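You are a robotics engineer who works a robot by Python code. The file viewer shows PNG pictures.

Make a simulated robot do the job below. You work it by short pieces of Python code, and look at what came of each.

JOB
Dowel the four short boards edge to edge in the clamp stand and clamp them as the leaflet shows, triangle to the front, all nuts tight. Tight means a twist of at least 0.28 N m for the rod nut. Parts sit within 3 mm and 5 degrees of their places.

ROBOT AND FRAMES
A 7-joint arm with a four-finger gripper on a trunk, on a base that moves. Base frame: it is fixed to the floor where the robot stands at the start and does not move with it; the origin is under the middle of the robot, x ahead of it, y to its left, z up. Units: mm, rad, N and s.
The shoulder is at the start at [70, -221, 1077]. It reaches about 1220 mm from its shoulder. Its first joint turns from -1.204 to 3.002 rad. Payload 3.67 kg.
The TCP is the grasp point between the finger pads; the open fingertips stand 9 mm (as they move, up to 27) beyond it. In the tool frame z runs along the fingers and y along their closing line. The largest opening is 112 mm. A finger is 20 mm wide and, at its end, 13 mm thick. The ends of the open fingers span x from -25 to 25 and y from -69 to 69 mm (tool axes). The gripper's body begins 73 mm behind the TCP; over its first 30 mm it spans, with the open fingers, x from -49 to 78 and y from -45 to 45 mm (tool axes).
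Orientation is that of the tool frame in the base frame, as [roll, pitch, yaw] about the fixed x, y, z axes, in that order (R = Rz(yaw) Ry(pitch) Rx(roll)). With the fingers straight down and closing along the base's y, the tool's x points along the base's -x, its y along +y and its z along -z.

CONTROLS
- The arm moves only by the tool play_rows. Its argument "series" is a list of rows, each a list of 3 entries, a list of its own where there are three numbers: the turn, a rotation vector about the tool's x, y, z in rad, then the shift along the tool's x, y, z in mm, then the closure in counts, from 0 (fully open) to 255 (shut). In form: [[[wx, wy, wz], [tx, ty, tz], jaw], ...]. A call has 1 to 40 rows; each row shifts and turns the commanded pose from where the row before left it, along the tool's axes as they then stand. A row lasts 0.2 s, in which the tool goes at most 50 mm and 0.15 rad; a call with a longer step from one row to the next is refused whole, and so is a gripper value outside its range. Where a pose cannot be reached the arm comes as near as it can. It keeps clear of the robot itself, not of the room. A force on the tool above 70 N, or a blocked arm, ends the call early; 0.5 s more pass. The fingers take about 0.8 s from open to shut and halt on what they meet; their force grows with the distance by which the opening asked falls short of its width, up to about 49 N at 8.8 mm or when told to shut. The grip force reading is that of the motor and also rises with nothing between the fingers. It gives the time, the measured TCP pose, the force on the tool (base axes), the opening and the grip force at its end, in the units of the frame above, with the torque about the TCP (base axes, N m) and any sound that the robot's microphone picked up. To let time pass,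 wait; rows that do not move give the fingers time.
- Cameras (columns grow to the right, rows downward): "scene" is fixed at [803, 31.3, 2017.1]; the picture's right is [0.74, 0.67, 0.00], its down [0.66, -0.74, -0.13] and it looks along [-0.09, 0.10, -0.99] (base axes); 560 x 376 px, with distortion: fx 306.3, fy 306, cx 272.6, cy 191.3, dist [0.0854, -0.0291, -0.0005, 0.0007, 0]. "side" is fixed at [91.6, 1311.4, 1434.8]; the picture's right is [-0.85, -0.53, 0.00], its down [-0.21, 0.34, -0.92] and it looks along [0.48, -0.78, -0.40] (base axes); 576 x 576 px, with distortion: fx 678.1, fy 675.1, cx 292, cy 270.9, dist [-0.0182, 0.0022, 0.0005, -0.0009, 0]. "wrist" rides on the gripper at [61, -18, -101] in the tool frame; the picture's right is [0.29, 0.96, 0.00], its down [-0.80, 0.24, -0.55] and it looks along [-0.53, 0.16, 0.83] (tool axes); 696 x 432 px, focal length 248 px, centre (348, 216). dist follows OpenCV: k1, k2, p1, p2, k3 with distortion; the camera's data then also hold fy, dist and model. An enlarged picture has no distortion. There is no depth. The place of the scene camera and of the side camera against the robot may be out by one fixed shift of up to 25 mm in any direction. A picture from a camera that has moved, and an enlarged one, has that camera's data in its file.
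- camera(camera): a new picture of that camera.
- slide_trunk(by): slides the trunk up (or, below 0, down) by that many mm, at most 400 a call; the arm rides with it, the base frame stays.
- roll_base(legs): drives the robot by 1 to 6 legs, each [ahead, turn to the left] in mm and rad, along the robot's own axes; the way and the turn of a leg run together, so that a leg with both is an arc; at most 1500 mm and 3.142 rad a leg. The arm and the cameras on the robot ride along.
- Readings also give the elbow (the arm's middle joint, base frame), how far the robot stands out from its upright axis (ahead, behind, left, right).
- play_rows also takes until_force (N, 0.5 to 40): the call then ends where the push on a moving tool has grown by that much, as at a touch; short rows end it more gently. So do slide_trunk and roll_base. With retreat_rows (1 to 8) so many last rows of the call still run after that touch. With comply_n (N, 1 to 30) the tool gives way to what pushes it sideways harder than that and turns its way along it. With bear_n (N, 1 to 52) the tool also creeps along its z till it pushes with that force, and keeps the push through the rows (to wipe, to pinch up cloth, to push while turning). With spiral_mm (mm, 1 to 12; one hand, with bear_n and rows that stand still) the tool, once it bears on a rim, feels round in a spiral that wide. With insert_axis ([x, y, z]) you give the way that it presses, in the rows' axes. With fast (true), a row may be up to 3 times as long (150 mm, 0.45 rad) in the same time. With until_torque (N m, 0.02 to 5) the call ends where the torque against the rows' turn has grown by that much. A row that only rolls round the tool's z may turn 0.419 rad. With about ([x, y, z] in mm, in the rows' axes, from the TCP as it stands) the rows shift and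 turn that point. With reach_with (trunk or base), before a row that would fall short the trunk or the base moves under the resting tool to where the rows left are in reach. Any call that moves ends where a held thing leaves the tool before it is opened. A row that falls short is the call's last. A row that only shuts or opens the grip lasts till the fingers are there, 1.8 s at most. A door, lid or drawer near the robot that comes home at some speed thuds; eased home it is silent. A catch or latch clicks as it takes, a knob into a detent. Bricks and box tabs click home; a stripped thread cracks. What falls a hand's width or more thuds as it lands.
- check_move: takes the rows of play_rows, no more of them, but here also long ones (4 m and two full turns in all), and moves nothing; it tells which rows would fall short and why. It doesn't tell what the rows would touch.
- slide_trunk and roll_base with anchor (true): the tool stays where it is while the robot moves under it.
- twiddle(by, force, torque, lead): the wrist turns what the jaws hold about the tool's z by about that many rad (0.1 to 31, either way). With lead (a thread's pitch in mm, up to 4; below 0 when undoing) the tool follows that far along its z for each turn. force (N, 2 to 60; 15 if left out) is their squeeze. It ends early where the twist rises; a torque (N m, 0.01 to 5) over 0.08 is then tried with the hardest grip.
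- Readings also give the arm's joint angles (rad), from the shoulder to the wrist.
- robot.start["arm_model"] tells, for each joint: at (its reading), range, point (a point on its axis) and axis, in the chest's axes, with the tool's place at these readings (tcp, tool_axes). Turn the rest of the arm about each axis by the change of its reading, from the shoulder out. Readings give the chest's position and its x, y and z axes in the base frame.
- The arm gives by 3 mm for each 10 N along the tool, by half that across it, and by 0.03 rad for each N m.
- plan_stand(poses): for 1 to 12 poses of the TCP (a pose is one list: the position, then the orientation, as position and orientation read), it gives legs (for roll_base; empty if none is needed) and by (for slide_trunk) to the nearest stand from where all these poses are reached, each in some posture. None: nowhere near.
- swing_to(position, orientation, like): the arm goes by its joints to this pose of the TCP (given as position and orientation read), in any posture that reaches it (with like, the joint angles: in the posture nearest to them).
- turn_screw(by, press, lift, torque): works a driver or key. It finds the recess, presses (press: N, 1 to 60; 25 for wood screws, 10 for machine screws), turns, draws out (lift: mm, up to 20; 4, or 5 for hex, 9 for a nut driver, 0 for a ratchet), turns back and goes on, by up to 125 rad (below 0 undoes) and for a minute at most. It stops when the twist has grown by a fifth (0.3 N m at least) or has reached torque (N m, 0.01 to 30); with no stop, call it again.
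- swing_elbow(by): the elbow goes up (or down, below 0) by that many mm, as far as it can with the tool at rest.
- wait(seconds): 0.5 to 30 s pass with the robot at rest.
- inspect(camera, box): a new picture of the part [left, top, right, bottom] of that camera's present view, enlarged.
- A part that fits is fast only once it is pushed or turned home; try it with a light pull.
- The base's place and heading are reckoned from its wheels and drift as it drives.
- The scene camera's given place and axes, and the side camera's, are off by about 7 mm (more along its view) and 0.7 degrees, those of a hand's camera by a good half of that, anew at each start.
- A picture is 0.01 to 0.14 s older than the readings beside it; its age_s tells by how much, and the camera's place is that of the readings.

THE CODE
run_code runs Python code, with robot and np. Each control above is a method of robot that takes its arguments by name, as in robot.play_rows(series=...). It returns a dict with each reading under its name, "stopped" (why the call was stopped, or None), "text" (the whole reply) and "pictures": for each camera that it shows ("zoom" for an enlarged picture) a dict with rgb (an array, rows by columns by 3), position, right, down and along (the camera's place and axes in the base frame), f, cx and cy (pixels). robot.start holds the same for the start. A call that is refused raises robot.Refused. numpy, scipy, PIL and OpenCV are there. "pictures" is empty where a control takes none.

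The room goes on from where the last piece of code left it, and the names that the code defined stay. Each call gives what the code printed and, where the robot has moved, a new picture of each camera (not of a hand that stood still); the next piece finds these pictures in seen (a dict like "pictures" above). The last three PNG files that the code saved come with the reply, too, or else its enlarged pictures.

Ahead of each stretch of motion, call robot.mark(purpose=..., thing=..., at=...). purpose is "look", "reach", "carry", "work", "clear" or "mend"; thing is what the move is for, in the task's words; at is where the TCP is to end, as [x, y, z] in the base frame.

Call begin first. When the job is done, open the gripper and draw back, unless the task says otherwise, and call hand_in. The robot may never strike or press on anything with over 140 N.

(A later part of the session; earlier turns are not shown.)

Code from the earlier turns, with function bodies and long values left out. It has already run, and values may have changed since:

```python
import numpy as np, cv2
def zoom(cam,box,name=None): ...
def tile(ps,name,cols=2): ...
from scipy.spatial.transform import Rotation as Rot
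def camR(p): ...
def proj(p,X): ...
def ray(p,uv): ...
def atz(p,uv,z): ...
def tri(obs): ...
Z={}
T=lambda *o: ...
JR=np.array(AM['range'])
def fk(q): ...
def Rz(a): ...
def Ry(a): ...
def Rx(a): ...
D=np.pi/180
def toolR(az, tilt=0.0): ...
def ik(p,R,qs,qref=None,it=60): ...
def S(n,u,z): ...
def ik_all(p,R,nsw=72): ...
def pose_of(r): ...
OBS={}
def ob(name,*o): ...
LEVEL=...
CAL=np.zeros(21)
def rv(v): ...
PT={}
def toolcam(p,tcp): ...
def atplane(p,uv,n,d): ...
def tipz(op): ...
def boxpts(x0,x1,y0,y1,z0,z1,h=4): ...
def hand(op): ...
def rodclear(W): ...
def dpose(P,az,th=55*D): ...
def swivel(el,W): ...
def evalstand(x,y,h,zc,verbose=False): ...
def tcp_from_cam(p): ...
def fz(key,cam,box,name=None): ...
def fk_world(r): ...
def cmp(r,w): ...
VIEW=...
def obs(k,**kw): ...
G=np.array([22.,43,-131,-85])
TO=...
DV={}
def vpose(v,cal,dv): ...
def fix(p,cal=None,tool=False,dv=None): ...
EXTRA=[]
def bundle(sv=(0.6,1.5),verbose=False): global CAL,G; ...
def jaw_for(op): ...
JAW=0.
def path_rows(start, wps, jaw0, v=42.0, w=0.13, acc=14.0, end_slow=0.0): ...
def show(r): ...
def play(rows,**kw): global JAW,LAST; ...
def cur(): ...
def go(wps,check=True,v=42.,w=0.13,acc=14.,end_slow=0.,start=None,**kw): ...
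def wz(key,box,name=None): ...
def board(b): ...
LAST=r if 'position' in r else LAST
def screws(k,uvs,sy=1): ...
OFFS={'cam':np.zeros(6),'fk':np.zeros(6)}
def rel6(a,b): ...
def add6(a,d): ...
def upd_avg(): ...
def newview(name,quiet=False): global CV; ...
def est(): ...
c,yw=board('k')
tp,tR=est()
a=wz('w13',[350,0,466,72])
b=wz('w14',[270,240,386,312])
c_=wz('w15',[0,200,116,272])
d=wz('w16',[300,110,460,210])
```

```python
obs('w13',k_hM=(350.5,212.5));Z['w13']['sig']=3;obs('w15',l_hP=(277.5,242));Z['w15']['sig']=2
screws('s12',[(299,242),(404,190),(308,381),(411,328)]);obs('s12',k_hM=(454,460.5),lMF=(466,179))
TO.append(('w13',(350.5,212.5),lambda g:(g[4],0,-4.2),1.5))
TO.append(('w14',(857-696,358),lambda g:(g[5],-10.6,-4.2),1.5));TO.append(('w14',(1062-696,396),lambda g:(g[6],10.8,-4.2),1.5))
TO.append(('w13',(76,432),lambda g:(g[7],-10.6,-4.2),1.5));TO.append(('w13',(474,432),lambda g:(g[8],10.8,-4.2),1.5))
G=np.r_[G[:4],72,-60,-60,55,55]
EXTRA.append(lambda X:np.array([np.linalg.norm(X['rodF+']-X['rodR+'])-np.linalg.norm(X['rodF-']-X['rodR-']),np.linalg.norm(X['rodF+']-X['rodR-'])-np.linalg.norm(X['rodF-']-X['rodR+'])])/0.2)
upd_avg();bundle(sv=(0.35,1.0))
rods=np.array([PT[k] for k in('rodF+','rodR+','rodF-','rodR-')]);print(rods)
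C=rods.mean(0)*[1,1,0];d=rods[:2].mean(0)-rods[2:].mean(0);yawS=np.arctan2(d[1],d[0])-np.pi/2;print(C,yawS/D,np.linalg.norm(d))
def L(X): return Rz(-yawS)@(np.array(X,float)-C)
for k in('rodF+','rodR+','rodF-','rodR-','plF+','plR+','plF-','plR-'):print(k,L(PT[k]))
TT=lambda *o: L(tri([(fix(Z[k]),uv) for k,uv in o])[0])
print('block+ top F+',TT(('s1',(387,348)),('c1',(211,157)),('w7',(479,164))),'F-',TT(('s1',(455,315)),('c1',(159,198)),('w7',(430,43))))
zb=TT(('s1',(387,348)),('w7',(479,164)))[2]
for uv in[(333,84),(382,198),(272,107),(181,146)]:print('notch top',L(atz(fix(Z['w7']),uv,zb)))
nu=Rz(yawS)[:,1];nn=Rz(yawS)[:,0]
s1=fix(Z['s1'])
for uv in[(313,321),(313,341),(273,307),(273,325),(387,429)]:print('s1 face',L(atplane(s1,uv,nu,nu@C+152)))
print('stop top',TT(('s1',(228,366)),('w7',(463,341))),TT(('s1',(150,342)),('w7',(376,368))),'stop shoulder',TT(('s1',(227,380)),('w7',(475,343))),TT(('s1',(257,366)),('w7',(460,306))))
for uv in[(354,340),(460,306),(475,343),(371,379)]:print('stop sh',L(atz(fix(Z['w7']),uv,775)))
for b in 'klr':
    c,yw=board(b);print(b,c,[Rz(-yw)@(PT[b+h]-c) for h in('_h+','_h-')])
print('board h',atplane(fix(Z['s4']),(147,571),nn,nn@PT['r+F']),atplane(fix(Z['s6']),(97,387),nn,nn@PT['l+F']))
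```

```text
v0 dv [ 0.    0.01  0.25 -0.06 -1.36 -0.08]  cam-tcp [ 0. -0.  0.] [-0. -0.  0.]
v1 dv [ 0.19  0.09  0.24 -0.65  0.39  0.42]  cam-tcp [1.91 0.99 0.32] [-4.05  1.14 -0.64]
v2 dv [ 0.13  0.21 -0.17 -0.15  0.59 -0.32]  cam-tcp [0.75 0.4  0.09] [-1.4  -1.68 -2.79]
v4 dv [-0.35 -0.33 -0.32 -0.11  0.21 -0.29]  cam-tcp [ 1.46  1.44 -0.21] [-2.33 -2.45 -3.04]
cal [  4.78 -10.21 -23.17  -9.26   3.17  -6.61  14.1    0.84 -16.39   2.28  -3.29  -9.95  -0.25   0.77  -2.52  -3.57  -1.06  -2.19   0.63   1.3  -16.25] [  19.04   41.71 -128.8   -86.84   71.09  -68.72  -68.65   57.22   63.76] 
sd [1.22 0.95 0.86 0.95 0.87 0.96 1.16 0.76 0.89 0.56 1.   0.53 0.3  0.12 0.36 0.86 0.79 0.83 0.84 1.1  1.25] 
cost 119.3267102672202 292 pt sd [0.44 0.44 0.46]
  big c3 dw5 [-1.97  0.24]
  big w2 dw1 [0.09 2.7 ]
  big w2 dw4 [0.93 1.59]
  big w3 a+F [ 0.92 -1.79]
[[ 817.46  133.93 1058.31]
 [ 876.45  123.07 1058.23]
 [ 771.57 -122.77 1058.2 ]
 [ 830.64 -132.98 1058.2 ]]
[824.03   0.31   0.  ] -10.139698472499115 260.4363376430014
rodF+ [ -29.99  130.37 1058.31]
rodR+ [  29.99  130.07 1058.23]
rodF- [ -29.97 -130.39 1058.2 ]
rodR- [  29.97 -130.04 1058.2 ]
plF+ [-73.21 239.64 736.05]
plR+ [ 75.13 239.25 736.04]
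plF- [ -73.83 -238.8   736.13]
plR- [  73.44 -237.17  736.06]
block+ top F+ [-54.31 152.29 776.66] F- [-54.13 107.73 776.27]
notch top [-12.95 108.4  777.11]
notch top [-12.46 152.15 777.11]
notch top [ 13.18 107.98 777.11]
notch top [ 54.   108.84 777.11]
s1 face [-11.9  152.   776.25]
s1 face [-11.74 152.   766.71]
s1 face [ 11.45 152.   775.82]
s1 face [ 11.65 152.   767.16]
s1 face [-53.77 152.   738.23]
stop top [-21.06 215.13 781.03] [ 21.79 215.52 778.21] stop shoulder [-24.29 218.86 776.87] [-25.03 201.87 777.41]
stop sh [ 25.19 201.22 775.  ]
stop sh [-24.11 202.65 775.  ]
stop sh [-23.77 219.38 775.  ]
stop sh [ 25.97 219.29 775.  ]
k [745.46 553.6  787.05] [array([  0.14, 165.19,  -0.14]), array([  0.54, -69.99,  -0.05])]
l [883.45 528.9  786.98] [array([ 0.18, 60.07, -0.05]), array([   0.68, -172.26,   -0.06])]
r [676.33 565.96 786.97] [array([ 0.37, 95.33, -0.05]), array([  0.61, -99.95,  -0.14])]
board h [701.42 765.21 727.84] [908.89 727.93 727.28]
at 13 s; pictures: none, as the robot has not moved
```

```python
yawS=-10.17*D
def S(n,u,z): return C+Rz(yawS)@np.array([n,u,0.])+[0,0,z]
def grab_board(b):
    global HB
    c,yw=board(b);tp,tR=est();pb=tR.T@(c-tp);pb[1]=0
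    zb=tR.T@[0,0,1.];zb[1]=0;zb/=np.linalg.norm(zb);xb=np.array([0,-1.,0]);HB=(pb,np.c_[xb,np.cross(zb,xb),zb]);print('board in tool',pb,zb*1000)
def board_tcp(n,u,ztop):
    R=Rz(yawS)@HB[1].T;return S(n,u,ztop)-R@HB[0],R
def board_now():
    tp,tR=est();c=L(tp+tR@HB[0]);e=Rot.from_matrix(Rz(-yawS)@tR@HB[1]).as_rotvec()*1000
    print('board at (n,u,ztop)',c,'rot mrad (about n,u,z)',e);return c,e
def clearance(wps,pts,start=None,**kw):
    rows,ps=path_rows(start or cur(),wps,JAW,v=15,acc=15,w=0.13*15/42)
    return min(rodclear((pts@R.T+p-C)@Rz(yawS)) for p,R in ps)
grab_board('k')
BP=boxpts(-11,11,-200,200,-60,0,6)
p1,R1=board_tcp(0,0,851)
wps=[(est()[0]+[0,0,110],None,70),(board_tcp(-10,420,1150)[0],R1,90),(board_tcp(0,0,1150)[0],R1,60),(p1,R1,0)]
print(clearance(wps,np.vstack([BP@HB[1].T+HB[0],hand(22)[::5]]),est()))
robot.mark(purpose='carry',thing='first board (with the knot) into the clamp stand',at=p1.tolist())
go(wps,start=est())
newview('v5');board_now()
a=fz('s13','side',[235,255,331,351]);b=fz('s14','side',[310,205,406,301]);tile([a,b],'a.png')
```

```text
board in tool [ 1.1   0.   -4.07] [  -3.93    0.   -999.99]
10.194739293069944
t 19.7 pos [825.3, 0.3, 845.1] ori [-3.138, 0.004, -1.75] F [-0.6, -0.9, -3.4] M [0.01, 0.01, -0.01] op 21.9 49.0 q [2.339, 0.504, -0.382, 1.974, -0.169, -0.25, -1.077] stop: None
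  > joints allow a turn about the tool's z of: [5.236, -2.793]
  rows 30 err [ 1.08 -1.11 -1.84] [-0.56 -3.55 -1.72]
v5 cam-tcp [ 0.31 -0.13 -2.31  0.09  0.62  0.97] fk-tcp [-0.33  1.75 -0.92  0.21  0.64  0.45] 
  est [824.76   0.4  846.18] [-179.79    0.21 -100.29]
board at (n,u,ztop) [  0.69  -0.89 850.24] rot mrad (about n,u,z) [-0.35 -3.69 -2.19]
at 20 s; pictures: scene, wrist, side, a.png
```

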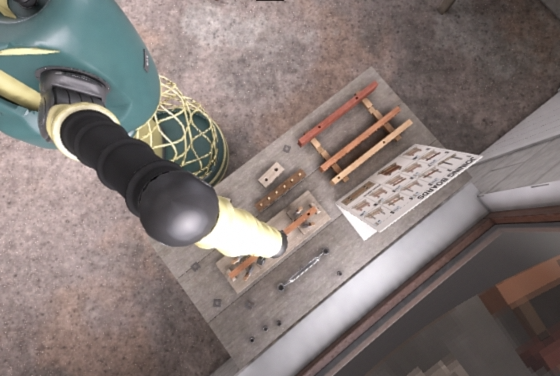

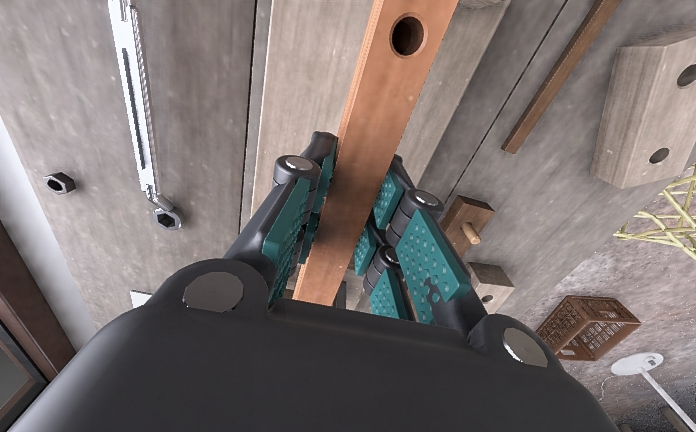

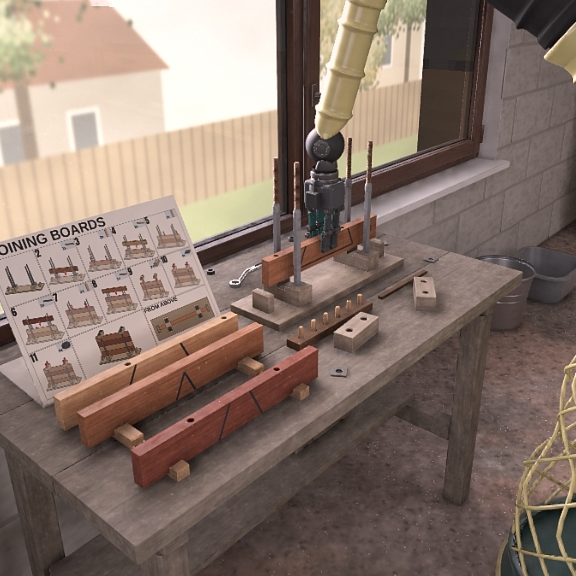

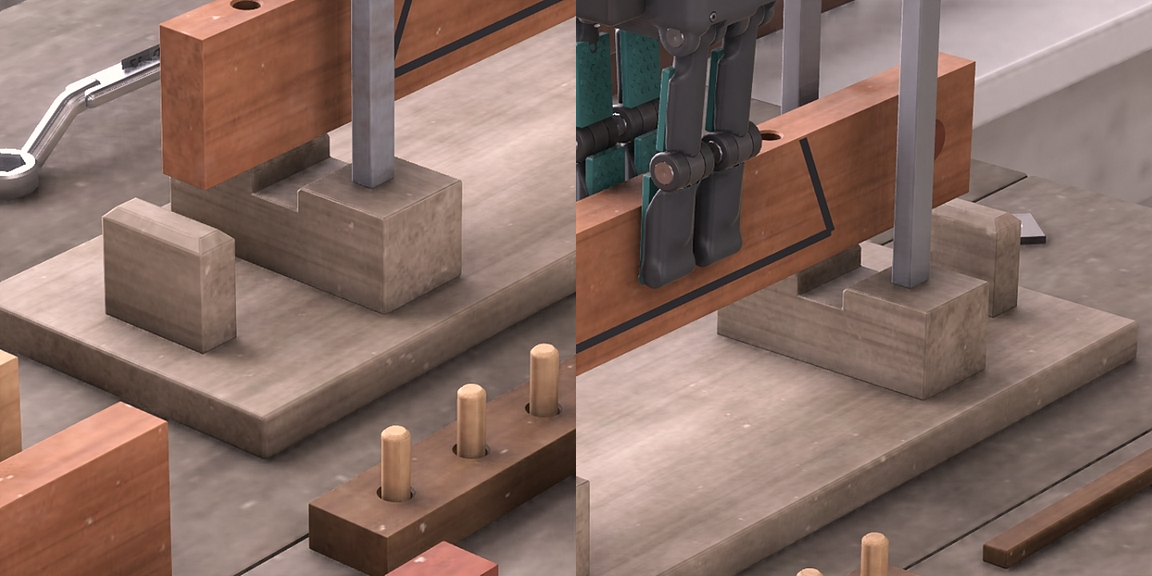

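```python
tp,tR=est()
def bpt(n,u,z): return tp+tR@(HB[0]+HB[1]@np.array([n,u,z],float))
print(proj(fix(Z['s13']),[bpt(-10.8,200,0),bpt(10.8,200,0),bpt(-10.8,200,-60),bpt(10.8,200,-60)]))
print(proj(fix(Z['s14']),[bpt(-10.8,-200,0),bpt(10.8,-200,0),bpt(-10.8,-200,-60)]))
a=fz('c10','scene',[265,180,358,242]);b=fz('c11','scene',[190,240,283,302])
print(proj(fix(a),[bpt(-10.8,200,0),bpt(10.8,200,0),bpt(0,165,0)]),proj(fix(b),[bpt(-10.8,-200,0),bpt(10.8,-200,0)]))
tile([a,b],'a.png')
a=wz('w17',[15,150,131,222]);b=wz('w18',[580,50,696,180]);c_=wz('w19',[420,190,536,262]);d=wz('w20',[430,255,546,327])
tile([a,b,c_,d],'b.png')
```

```text
[[203.66  42.02]
 [160.42  26.63]
 [206.8  193.06]
 [164.23 176.59]]
[[401.    63.97]
 [359.67  53.11]
 [394.67 195.27]]
[[294.24 155.05]
 [316.4  182.53]
 [261.19 203.81]] [[228.13 205.21]
 [249.79 234.42]]
at 20 s; pictures: a.png, b.png
```

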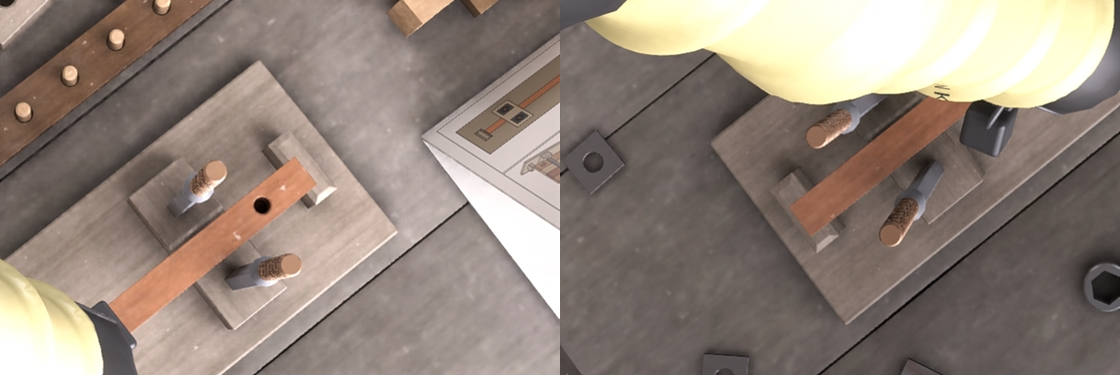

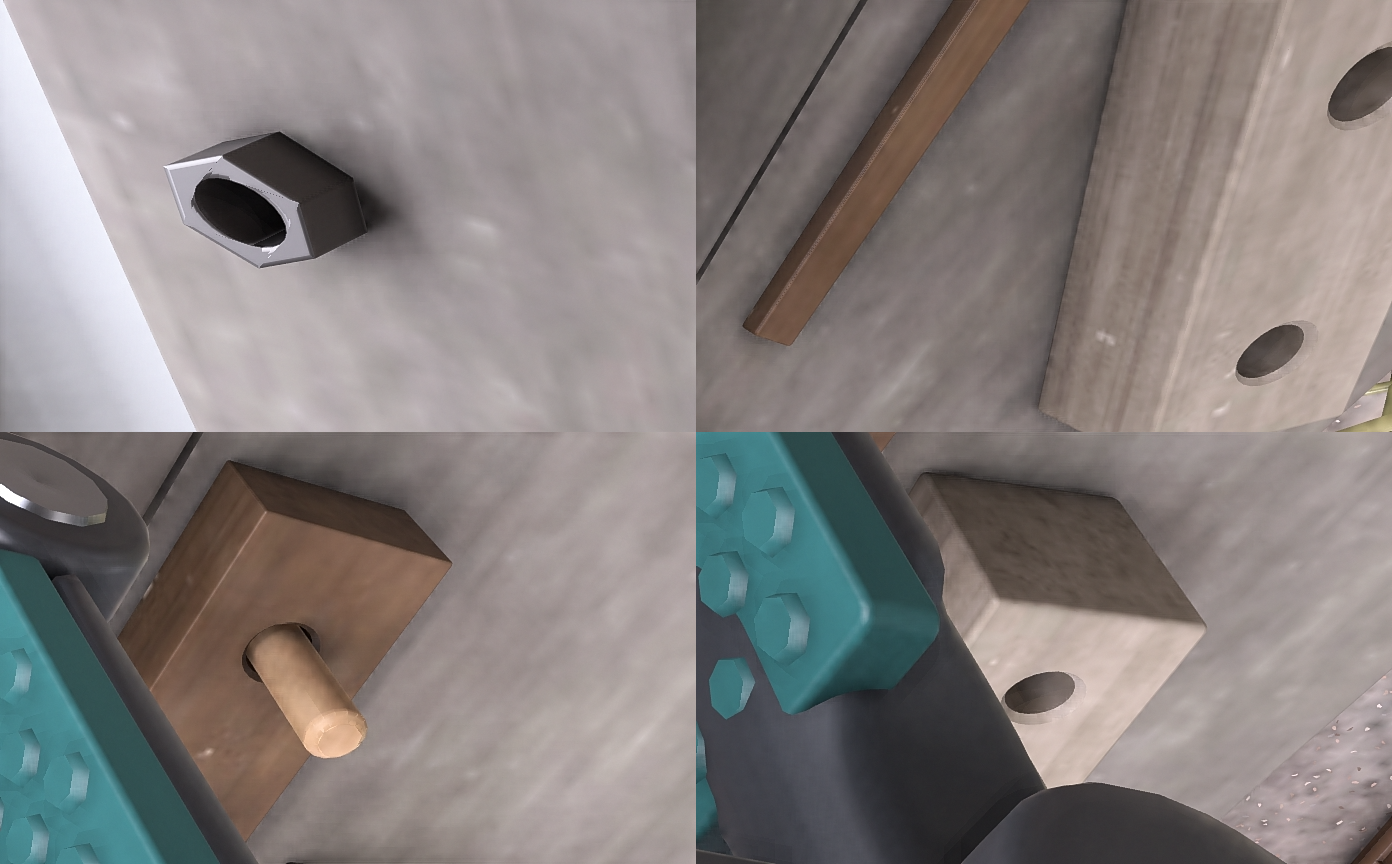

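```python
obs('w17',nu0=(239,211));obs('w18',cB1=(1274-696,353));obs('w19',dw5=(337,737-432));obs('w20',cA2=(1041-696,697-432))
for k in('w17','w18','w19','w20'):Z[k]['sig']=1.5
obs('c10',rodFP=(215.5,170),rodRP=(291,264.5));obs('c11',rodFM=(817-560,137),rodRM=(891.5-560,234.5))
upd_avg();bundle(sv=(0.4,1.0))
def upd_stand():
    global C
    rods=np.array([PT[k] for k in('rodF+','rodR+','rodF-','rodR-')]);C=rods.mean(0)*[1,1,0];d=rods[:2].mean(0)-rods[2:].mean(0)
    print('stand',C,(np.arctan2(d[1],d[0])-np.pi/2)/D,rods[:,2].mean())
upd_stand();board_now()
print(TT(('s13',(203,39)),('c10',(295,157))),TT(('s13',(161,24)),('c10',(316,183))),TT(('s14',(399,61)),('c11',(230,207))),TT(('s14',(364,53)),('c11',(251,235))))
```

```text
v0 dv [ 0.    0.01  0.22  0.26 -1.09 -0.08]  cam-tcp [ 0. -0.  0.] [-0. -0.  0.]
v1 dv [ 0.14  0.19  0.17 -0.38  0.74  0.36]  cam-tcp [1.91 0.99 0.32] [-4.05  1.14 -0.64]
v2 dv [ 0.05  0.28 -0.2  -0.09  0.84 -0.36]  cam-tcp [0.75 0.4  0.09] [-1.4  -1.68 -2.79]
v4 dv [-0.44 -0.3  -0.37 -0.06  0.32 -0.25]  cam-tcp [ 1.46  1.44 -0.21] [-2.33 -2.45 -3.04]
v5 dv [ 0.2  -0.18  0.17 -0.16 -1.2  -0.25]  cam-tcp [0.98 0.68 2.32] [-2.6  -1.4  -2.95]
cal [  4.8   -9.96 -23.3   -9.27   3.43  -6.97  14.53   1.01 -16.18   2.6   -3.71  -9.69  -0.17   0.81  -2.54  -3.8   -0.74  -2.28   0.53   1.34 -16.31] [  19.04   41.66 -128.83  -86.86   71.18  -68.62  -68.55   57.31   63.84] 
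sd [1.12 0.88 0.8  0.88 0.79 0.84 1.09 0.75 0.88 0.54 0.88 0.54 0.29 0.12 0.35 0.81 0.77 0.76 0.8  1.05 1.22] 
cost 123.63045057327061 308 pt sd [0.43 0.43 0.45]
  big c3 dw5 [-1.76  0.2 ]
  big w2 dw1 [0.14 2.72]
  big w2 dw3 [1.11 1.37]
  big w2 dw4 [1.   1.62]
  big w3 a+F [ 0.92 -1.78]
stand [823.9    0.37   0.  ] -10.13963609048999 1058.0194759734777
board at (n,u,ztop) [  1.04  -1.06 850.28] rot mrad (about n,u,z) [-0.26 -4.9  -2.39]
[ -8.62 198.46 850.6 ] [ 11.96 198.54 850.83] [  -9.44 -200.67  851.15] [  10.56 -201.46  850.03]
at 20 s; pictures: none, as the robot has not moved
```

```python
p1,R1=board_tcp(-0.1,0.1,842);p2,_=board_tcp(-0.1,0.1,823)
robot.mark(purpose='carry',thing='first board (with the knot) into the clamp stand',at=p2.tolist())
go([(p1,R1,3),(p2,R1,0)],start=est(),v=5,acc=5,w=0.02,until_force=9)
newview('v6');board_now()
a=fz('s13','side',[235,255,331,351]);b=fz('s14','side',[310,205,406,301]);tile([a,b],'a.png')
```

```text
t 21.7 pos [823.8, 3.4, 822.9] ori [3.14, 0.004, -1.748] F [-0.6, -1.3, -4.8] M [-0.12, 0.05, -0.13] op 21.9 48.9 q [2.29, 0.52, -0.358, 1.955, -0.173, -0.229, -1.073] stop: stopped in row 7: the force on the tool changed by as much as was asked; the commanded pose now lies on the row's line, as far along as the tool got
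  > joints allow a turn about the tool's z of: [5.236, -2.793]
  > stopped in row 7: the force on the tool changed by as much as was asked; the commanded pose now lies on the row's line, as far along as the tool got
  rows 7 err [-0.21  1.82  3.96] [0.35 1.55 0.3 ]
v6 cam-tcp [ 0.48 -0.63  0.65 -0.73  0.35 -0.83] fk-tcp [ 0.99  1.15  1.03 -0.71  0.39  1.06] 
  est [823.54   2.95 822.34] [ 179.88    0.21 -100.16]
board at (n,u,ztop) [ -0.8    1.36 826.4 ] rot mrad (about n,u,z) [-0.17  2.07  0.23]
at 22 s; pictures: scene, wrist, side, a.png
```

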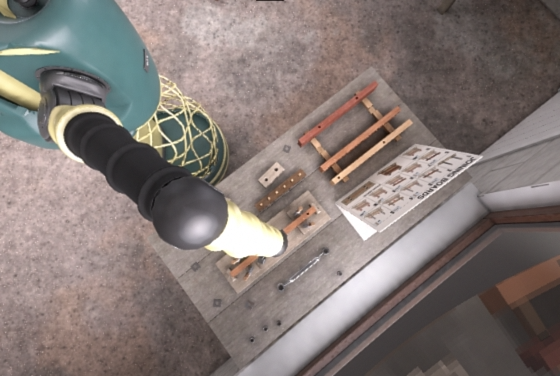

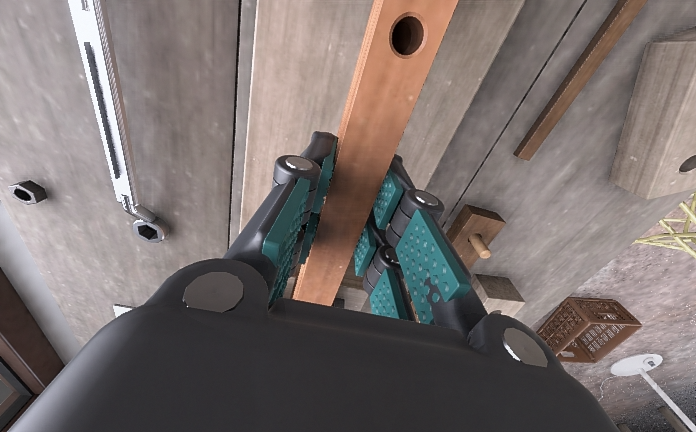

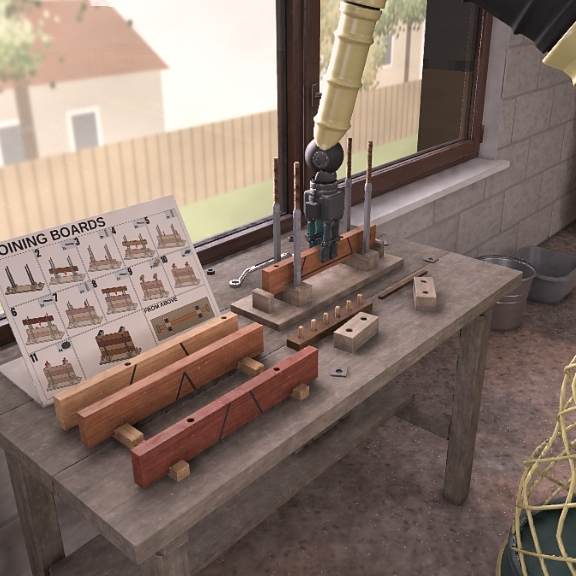

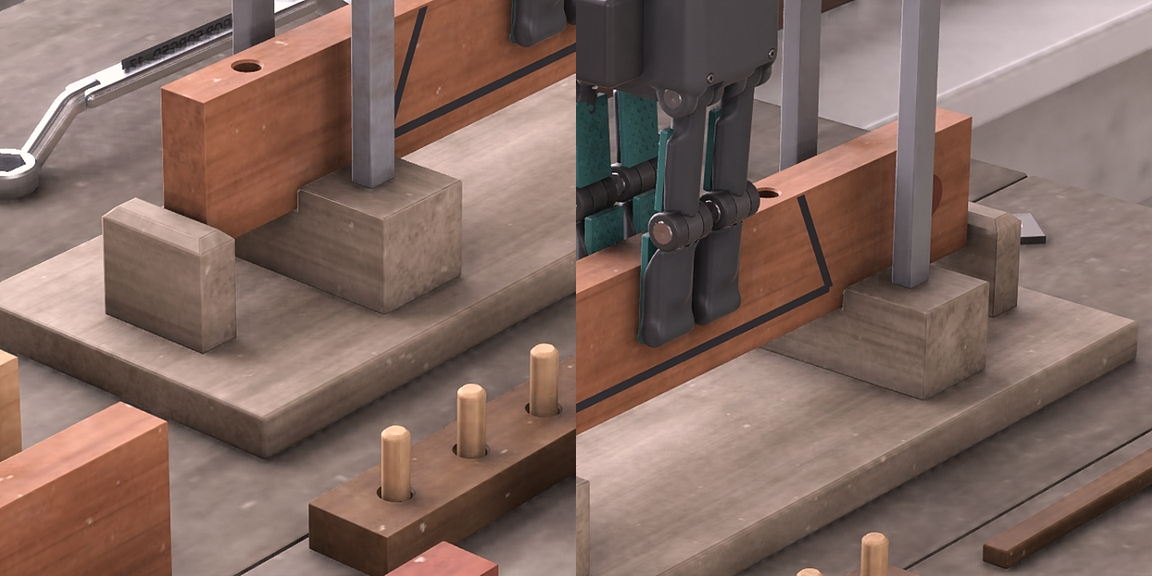

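```python
def chest(): return np.array(LAST['chest position']),np.array(LAST['chest axes']).T
def simq(ps,q=None,show_=True):
    cp,A=chest();q=np.array(LAST['joint angles'] if q is None else q,float);out=[]
    for p,R in ps:
        pl=A.T@(p-cp);Rl=A.T@R
        for k in range(12):
            pp,RR,pts,axs=fk(q)
            e=np.r_[(pl-pp)/300,cv2.Rodrigues(Rl@RR.T)[0].ravel()]
            J=np.r_[np.cross(axs,pp-pts).T/300,axs.T]
            dq=J.T@np.linalg.solve(J@J.T+1e-4*np.eye(6),e)
            if k==0:
                g=np.clip(0.3-(q-JR[:,0]),0,1)-np.clip(0.3-(JR[:,1]-q),0,1);dq+=(np.eye(7)-np.linalg.pinv(J)@J)@g*0.3
            q=np.clip(q+dq*min(1,0.2/np.abs(dq).max()),JR[:,0],JR[:,1])
            if np.linalg.norm(e)<1e-3:break
        out.append(np.r_[q,np.linalg.norm(e),cp+A@pts[3]])
    out=np.array(out)
    if show_: print(out[::2]);print(out[-1])
    return out
TH=55*D
DP=np.array([25,0,tipz(10)])
def dpose(P,az,th=None):
    R=toolR(yawS+az*D,TH if th is None else th);return np.array(P,float)-R@DP,R
def obst(W):
    # W in stand frame; returns clearance to rods, stack, bench things
    d=rodclear(W)
    for lo,hi in BOXES.values():
        q=np.maximum(np.maximum(lo-W,W-hi),0);d=min(d,np.linalg.norm(q,axis=1).min())
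    return d
BOXES={'stack':(np.array([-11,-200,760]),np.array([11,200,827])),'bench':(np.array([-400,-450,600]),np.array([400,900,720])),'caulA':(np.array([-250,105,720]),np.array([-195,215,756])),'caulB':(np.array([-265,-150,720]),np.array([-190,-30,756])),
'rack':(np.array([-256,330,720]),np.array([-24,732,787])),'blocks':(np.array([-75,-240,720]),np.array([75,240,781]))}
def clearance(wps,pts,start=None,skip=0):
    rows,ps=path_rows(start or cur(),wps,JAW,v=15,acc=15,w=0.13*15/42)
    return np.array([obst((pts@R.T+p-C)@Rz(yawS)) for p,R in ps]).round(0)
for i in range(6):print(i,L(PT['dw%d'%i]))
tp,tR=est()
g5=PT['dw5']-[0,0,14.5]
ph,Rh=dpose(g5+[0,0,45],175)
wps=[(tp+[0,0,60],None,35,None),(S(-130,10,900),toolR(yawS+240*D,15*D),60,None),(ph,Rh,0,jaw_for(30))]
rows,ps=path_rows(est(),wps,jaw_for(44));o=simq(ps);print(len(rows),robot.check_move(series=rows)['text']);print(clearance(wps,hand(44)[::4],est()))
```

```text
0 [-144.64  250.2   760.33]
1 [-144.65  210.04  760.29]
2 [-144.81  170.07  760.24]
3 [-144.97  130.94  760.27]
4 [-145.07   90.49  760.24]
5 [-145.12   50.02  760.2 ]
[[   2.31    0.52   -0.36    1.96   -0.17   -0.24   -1.07    0.    680.98  -40.7  1509.55]
 [   2.42    0.49   -0.41    2.03   -0.15   -0.26   -1.05    0.    651.    -53.08 1554.54]
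 [   2.5     0.5    -0.41    2.19   -0.05   -0.08   -0.94    0.    635.43  -74.16 1575.58]
 [   2.54    0.53   -0.39    2.34    0.06    0.15   -0.83    0.    630.16  -97.57 1582.24]
 [   2.51    0.56   -0.33    2.42    0.16    0.43   -0.73    0.    645.12 -102.8  1564.59]
 [   2.41    0.6    -0.23    2.46    0.25    0.73   -0.62    0.    671.59  -94.03 1529.19]
 [   2.28    0.62   -0.1     2.48    0.36    1.02   -0.48    0.    699.31  -74.8  1482.85]
 [   2.13    0.62    0.05    2.46    0.48    1.28   -0.32    0.    721.17  -44.57 1431.72]
 [   2.      0.59    0.18    2.41    0.61    1.48   -0.16    0.    733.44  -13.63 1385.4 ]
 [   1.94    0.58    0.24    2.37    0.69    1.56   -0.08    0.    737.18    1.97 1361.96]]
[   1.93    0.57    0.24    2.37    0.7     1.58   -0.07    0.    737.59    3.91 1358.79]
20 every row is in reach
[10. 10. 11. 21. 29. 31. 29. 25. 27. 35. 47. 58. 65. 71. 77. 81. 85. 87. 87. 86. 84. 83. 81. 80. 78. 77. 76. 74. 73. 72. 71. 70. 69. 68. 68. 67. 67. 66. 66.
 65. 65. 64. 62. 61. 60.]
at 22 s; pictures: scene, wrist, side
```

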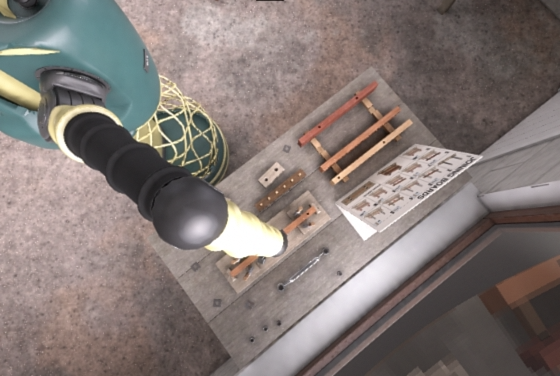

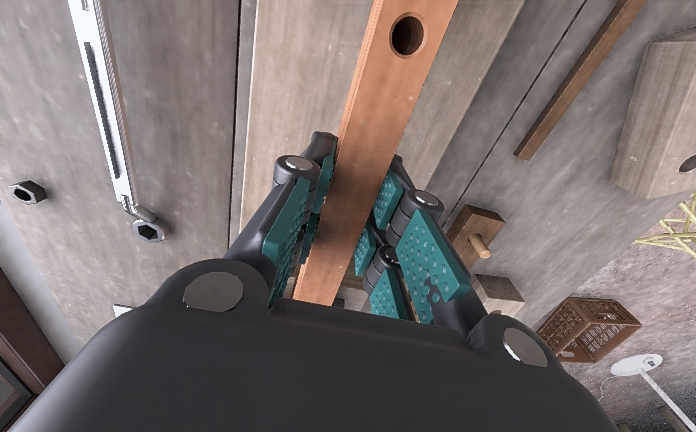

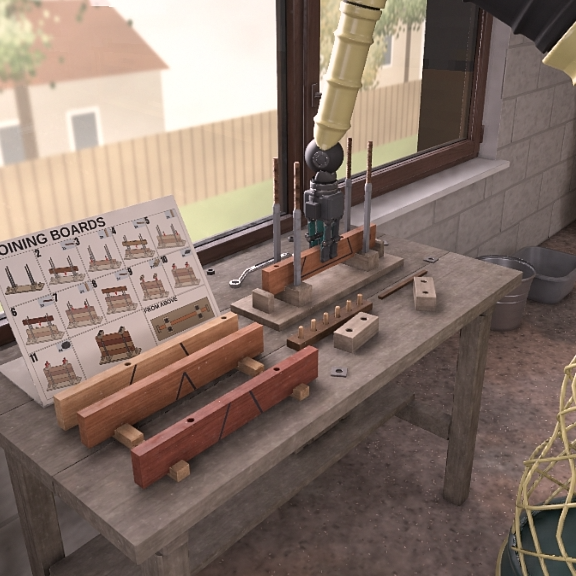

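```python
def opento(op,thing):
    robot.mark(purpose='clear',thing=thing,at=[float(x) for x in cur()[0]])
    return play([[[0,0,0],[0,0,0],jaw_for(op)]])
AZ=150
ph,Rh=dpose(g5+[0,0,40],AZ)
wps=[(tp+[0,0,50],None,30,None),(S(-95,25,870),toolR(yawS+235*D,14*D),60,None),(ph,Rh,0,jaw_for(28))]
rows,ps=path_rows(est(),wps,jaw_for(40));o=simq(ps,show_=False);cl=clearance(wps,hand(40)[::4],est());print(o[:,3].max(),o[-1],cl)
assert cl.min()>6 and o[:,3].max()<2.47
opento(40,'first board (with the knot)')
robot.mark(purpose='reach',thing='first dowel',at=dpose(g5,AZ)[0].tolist())
go(wps,start=est())
newview('v7')
```

```text
2.387569962094846 [   1.98    0.33    0.19    2.22    1.23    1.33    0.14    0.    688.3   115.15 1400.77] [ 8.  8.  9. 16. 17. 17. 16. 16. 16. 18. 21. 23. 26. 30. 34. 38. 41. 44. 46. 48. 50. 51. 52. 52. 52. 52. 52. 52. 52. 52. 52. 52. 53. 53. 54. 53. 52. 52. 51.
 50. 50. 49. 49. 48. 48. 48. 48. 48. 48. 48. 48. 48. 48.]
t 22.4 pos [824.9, 2.3, 822.8] ori [3.138, 0.004, -1.748] F [-0.08, -0.34, -0.84] M [0.01, -0.02, 0.01] op 39.7 0.1 q [2.288, 0.52, -0.358, 1.951, -0.173, -0.23, -1.073] stop: None
  > joints allow a turn about the tool's z of: [5.236, -2.793]
t 27.1 pos [684.5, 79.5, 821.4] ori [3.141, 0.96, 2.446] F [0.3, 0.3, 0.4] M [-0.01, -0.01, 0.01] op 28.6 0.1 q [1.983, 0.328, 0.19, 2.227, 1.216, 1.33, 0.143] stop: None
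  > joints allow a turn about the tool's z of: [3.142, -3.316]
  rows 22 err [-0.02 -0.27  0.25] [ 0.22 -0.27  5.99]
v7 cam-tcp [ 0.77  1.35  0.37 -2.05 -1.15 -0.35] fk-tcp [-0.33 -1.03 -0.51 -2.49 -1.48  0.13] 
  est [684.47  79.66 821.31] [179.89  55.05 140.15]
at 27 s; pictures: scene, wrist, side
```

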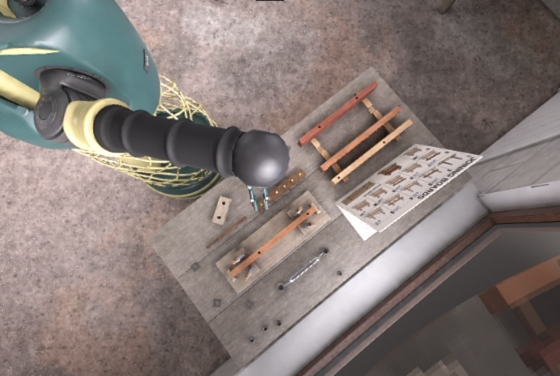

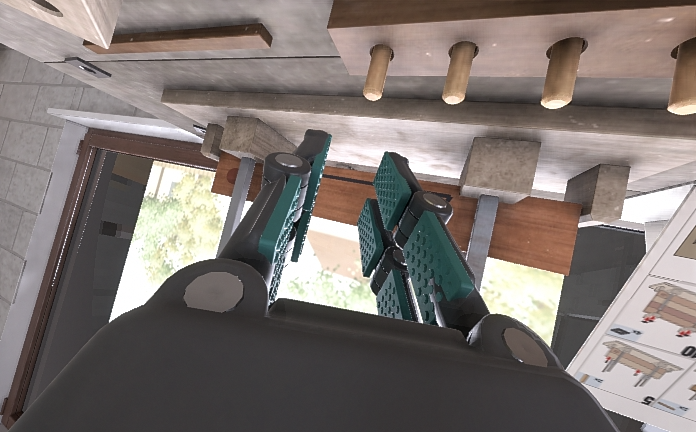

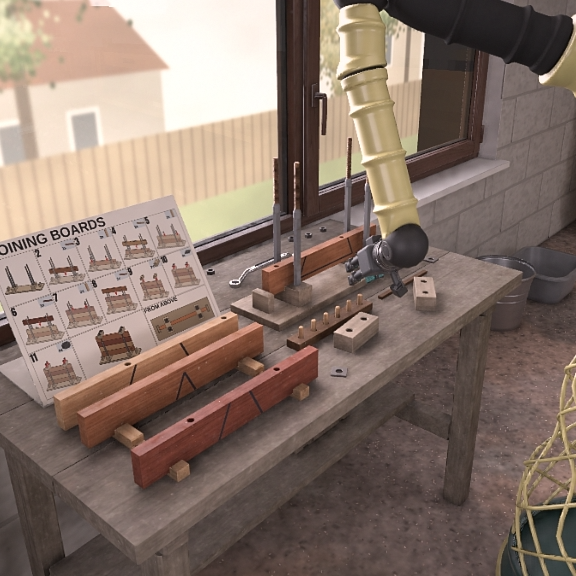

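```python
a=wz('w21',[355,40,471,112]);b=wz('w22',[500,40,616,112]);c_=wz('w23',[500,190,616,285]);d=fz('s15','side',[335,225,431,321])
Z['s15']['view']='v7'
for k,ns in(('w21',('dw5','dw4')),('w22',('dw3',))):print(proj(fix(Z[k]),[PT[n] for n in ns]))
tile([a,b,c_,d],'a.png')
a=fz('c12','scene',[265,180,358,242]);b=fz('c13','scene',[205,230,298,292]);tile([a,b],'b.png')
```

```text
[[ 95.23 339.44]
 [585.7  359.82]]
[[339.25 386.26]]
at 27 s; pictures: a.png, b.png
```

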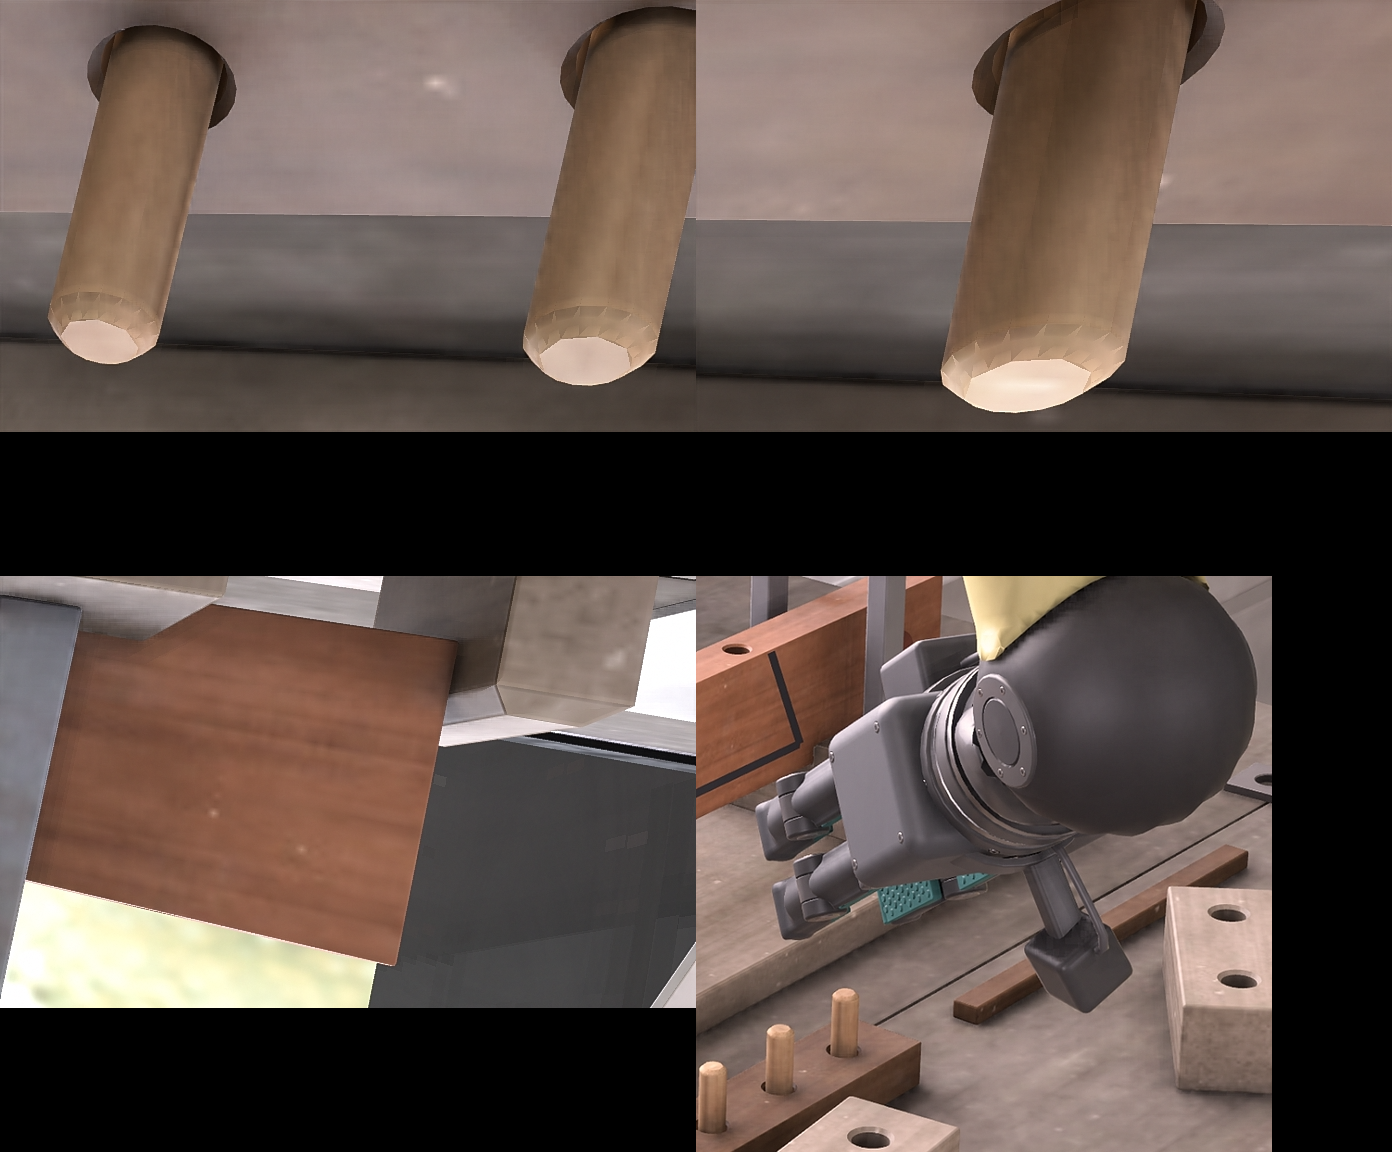

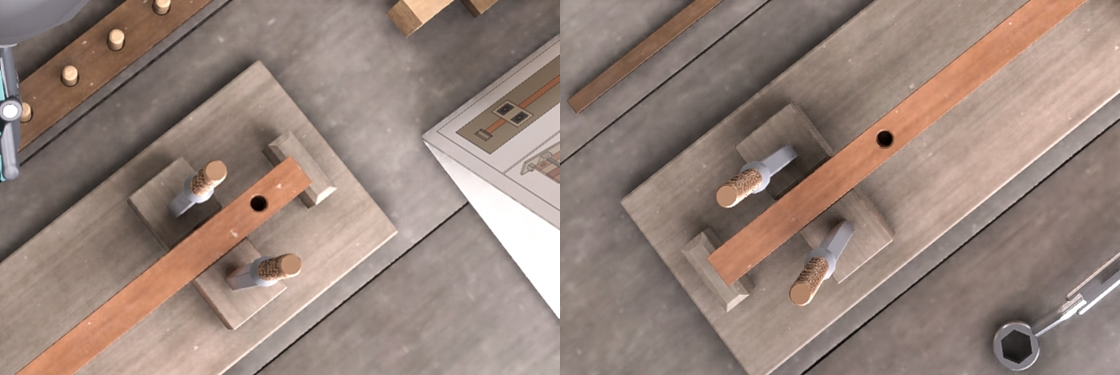

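```python
obs('w21',dw5=(99,341.5),dw4=(584,361));obs('w22',dw3=(334,386));Z['w21']['sig']=2;Z['w22']['sig']=2.5
obs('c12',H1P=(258.5,203.5),B1PF=(290,156));obs('s13',H1P=(247,65.5));obs('c13',H1M=(324.5,139));obs('s15',H1M=(40.5,73.5));obs('w23',B1PF=(396,389))
Z['w23']['sig']=1.5
screws('s15',[(181,151),(205,261),(138,184),(159,289)])
for n in('dw5','dw4','dw3','dw2','dw1','dw0'): OBS[n]=[o for o in OBS[n] if o[0]!='w2']
LEVEL.append(['H1+','H1-','B1+F'])
upd_avg();bundle(sv=(0.4,1.0));upd_stand()
for k in('H1+','H1-','B1+F','dw5','dw4','dw3'):print(k,L(PT[k]))
g5=PT['dw5']-[0,0,14.5];pg,Rg=dpose(g5,AZ)
robot.mark(purpose='reach',thing='first dowel',at=pg.tolist())
go([(pg,Rg,0,jaw_for(24))],start=est(),v=20,acc=10)
newview('v8');tp,tR=est();print('dowel grip pt in tool',tR.T@(g5-tp),DP)
wz('w24',[300,95,416,185],'a.png')
```

```text
v0 dv [ 0.01  0.    0.25  0.73 -0.37 -0.05]  cam-tcp [ 0. -0.  0.] [-0. -0.  0.]
v1 dv [ 0.34  0.35  0.13 -0.34  0.69  0.76]  cam-tcp [1.91 0.99 0.32] [-4.05  1.14 -0.64]
v2 dv [ 0.13  0.2  -0.47  0.27  0.29 -0.4 ]  cam-tcp [0.75 0.4  0.09] [-1.4  -1.68 -2.79]
v4 dv [-0.32 -0.43 -0.7   0.22 -0.37 -0.12]  cam-tcp [ 1.46  1.44 -0.21] [-2.33 -2.45 -3.04]
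v5 dv [ 0.36 -0.32  0.07 -0.28 -1.35 -0.28]  cam-tcp [0.98 0.68 2.32] [-2.6  -1.4  -2.95]
v7 dv [-0.6   0.16  0.63  1.7  -0.15  0.18]  cam-tcp [0.52 0.35 0.28] [ 1.66 -0.53 -0.8 ]
cal [  5.12  -8.91 -22.31  -8.48   3.94  -6.96  15.17   1.39 -16.52   2.27  -3.92  -9.57  -0.31   0.8   -2.77  -4.08  -0.4   -2.33   1.01  -0.   -15.35] [  19.02   40.84 -128.88  -86.87   71.08  -69.01  -68.95   57.18   63.72] 
sd [1.1  0.88 0.79 0.88 0.79 0.84 1.07 0.73 0.85 0.53 0.86 0.53 0.21 0.11 0.31 0.78 0.78 0.75 0.8  1.07 1.22] 
cost 120.02270623444647 318 pt sd [0.43 0.38 0.41]
  big w3 a+R [-1.71  0.49]
stand [824.37   0.5    0.  ] -10.132145869390044 1058.1875055841685
H1+ [  0.4  165.72 826.95]
H1- [  0.4  -69.35 826.84]
B1+F [-10.91 200.76 826.88]
dw5 [-145.06   49.89  760.54]
dw4 [-145.05   90.36  760.63]
dw3 [-144.97  130.94  760.66]
t 29.1 pos [684.9, 79.2, 781.3] ori [3.141, 0.961, 2.439] F [0.8, -0.1, 0.0] M [0.01, -0.03, 0.0] op 24.9 0.0 q [1.89, 0.323, 0.199, 2.162, 1.197, 1.328, 0.169] stop: None
  > joints allow a turn about the tool's z of: [3.142, -3.316]
  rows 5 err [-0.12 -0.56 -0.19] [-0.43 -1.04 -1.01]
v8 cam-tcp [ 0.86  1.26 -0.42 -0.22 -1.65  0.15] fk-tcp [ 0.34  0.06 -0.26  0.46 -0.88 -0.8 ] 
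  est [684.87  79.81 781.1 ] [179.99  55.11 139.77]
dowel grip pt in tool [24.65  0.07 25.95] [25.   0.  26.1]
at 29 s; pictures: scene, wrist, side, a.png
```

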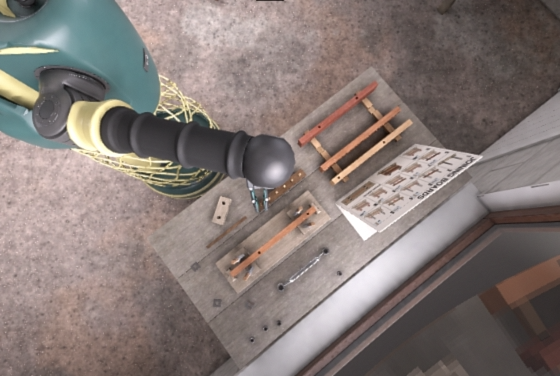

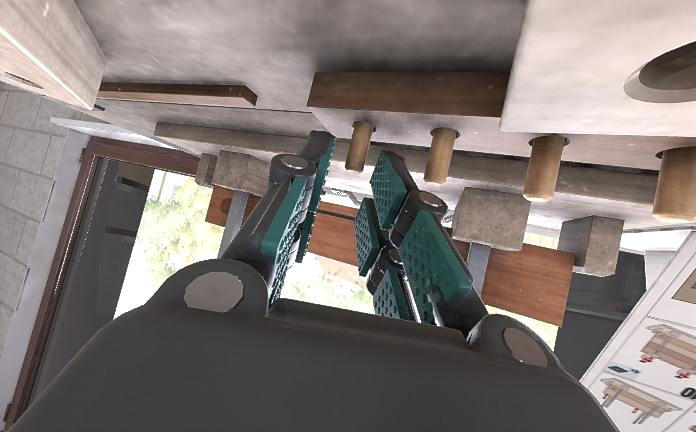

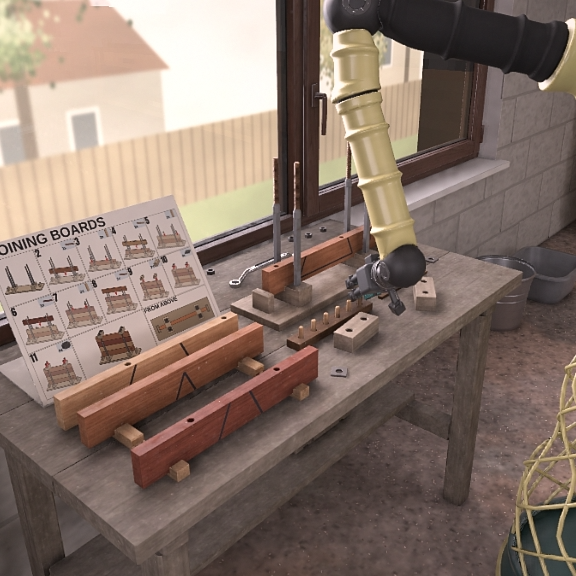

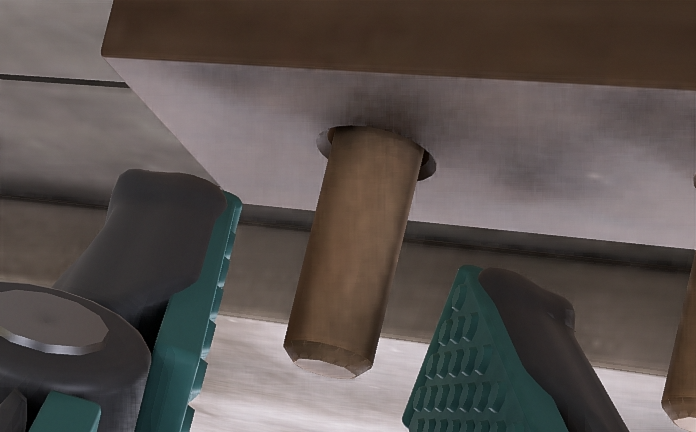

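```python
play([[[0,0,0],[0,0,0],255]])
newview('v9')
a=wz('w25',[300,95,416,185]);b=fz('s16','side',[320,255,416,351]);tile([a,b],'a.png')
tp,tR=est();print(tR.T@(g5-tp))
print(proj(fix(a,tool=True),[(25,5,26.1),(25,-5,26.1),tR.T@(PT['dw5']-tp)]))
```

```text
t 29.6 pos [685.3, 79.0, 780.9] ori [-3.14, 0.961, 2.441] F [-0.39, 0.37, -0.32] M [0.01, -0.01, 0.0] op 9.9 48.3 q [1.89, 0.323, 0.199, 2.162, 1.196, 1.326, 0.169] stop: None
  > joints allow a turn about the tool's z of: [3.142, -3.316]
v9 cam-tcp [ 0.92  1.26 -0.38 -0.64 -1.1   1.14] fk-tcp [ 0.71  0.2  -0.81 -0.73  1.29  0.13] 
  est [685.13  79.78 780.68] [-179.97   55.06  139.82]
[24.41 -0.07 25.56]
[[399.35 243.9 ]
 [311.89 217.52]
 [322.44 366.01]]
at 30 s; pictures: scene, wrist, side, a.png
```

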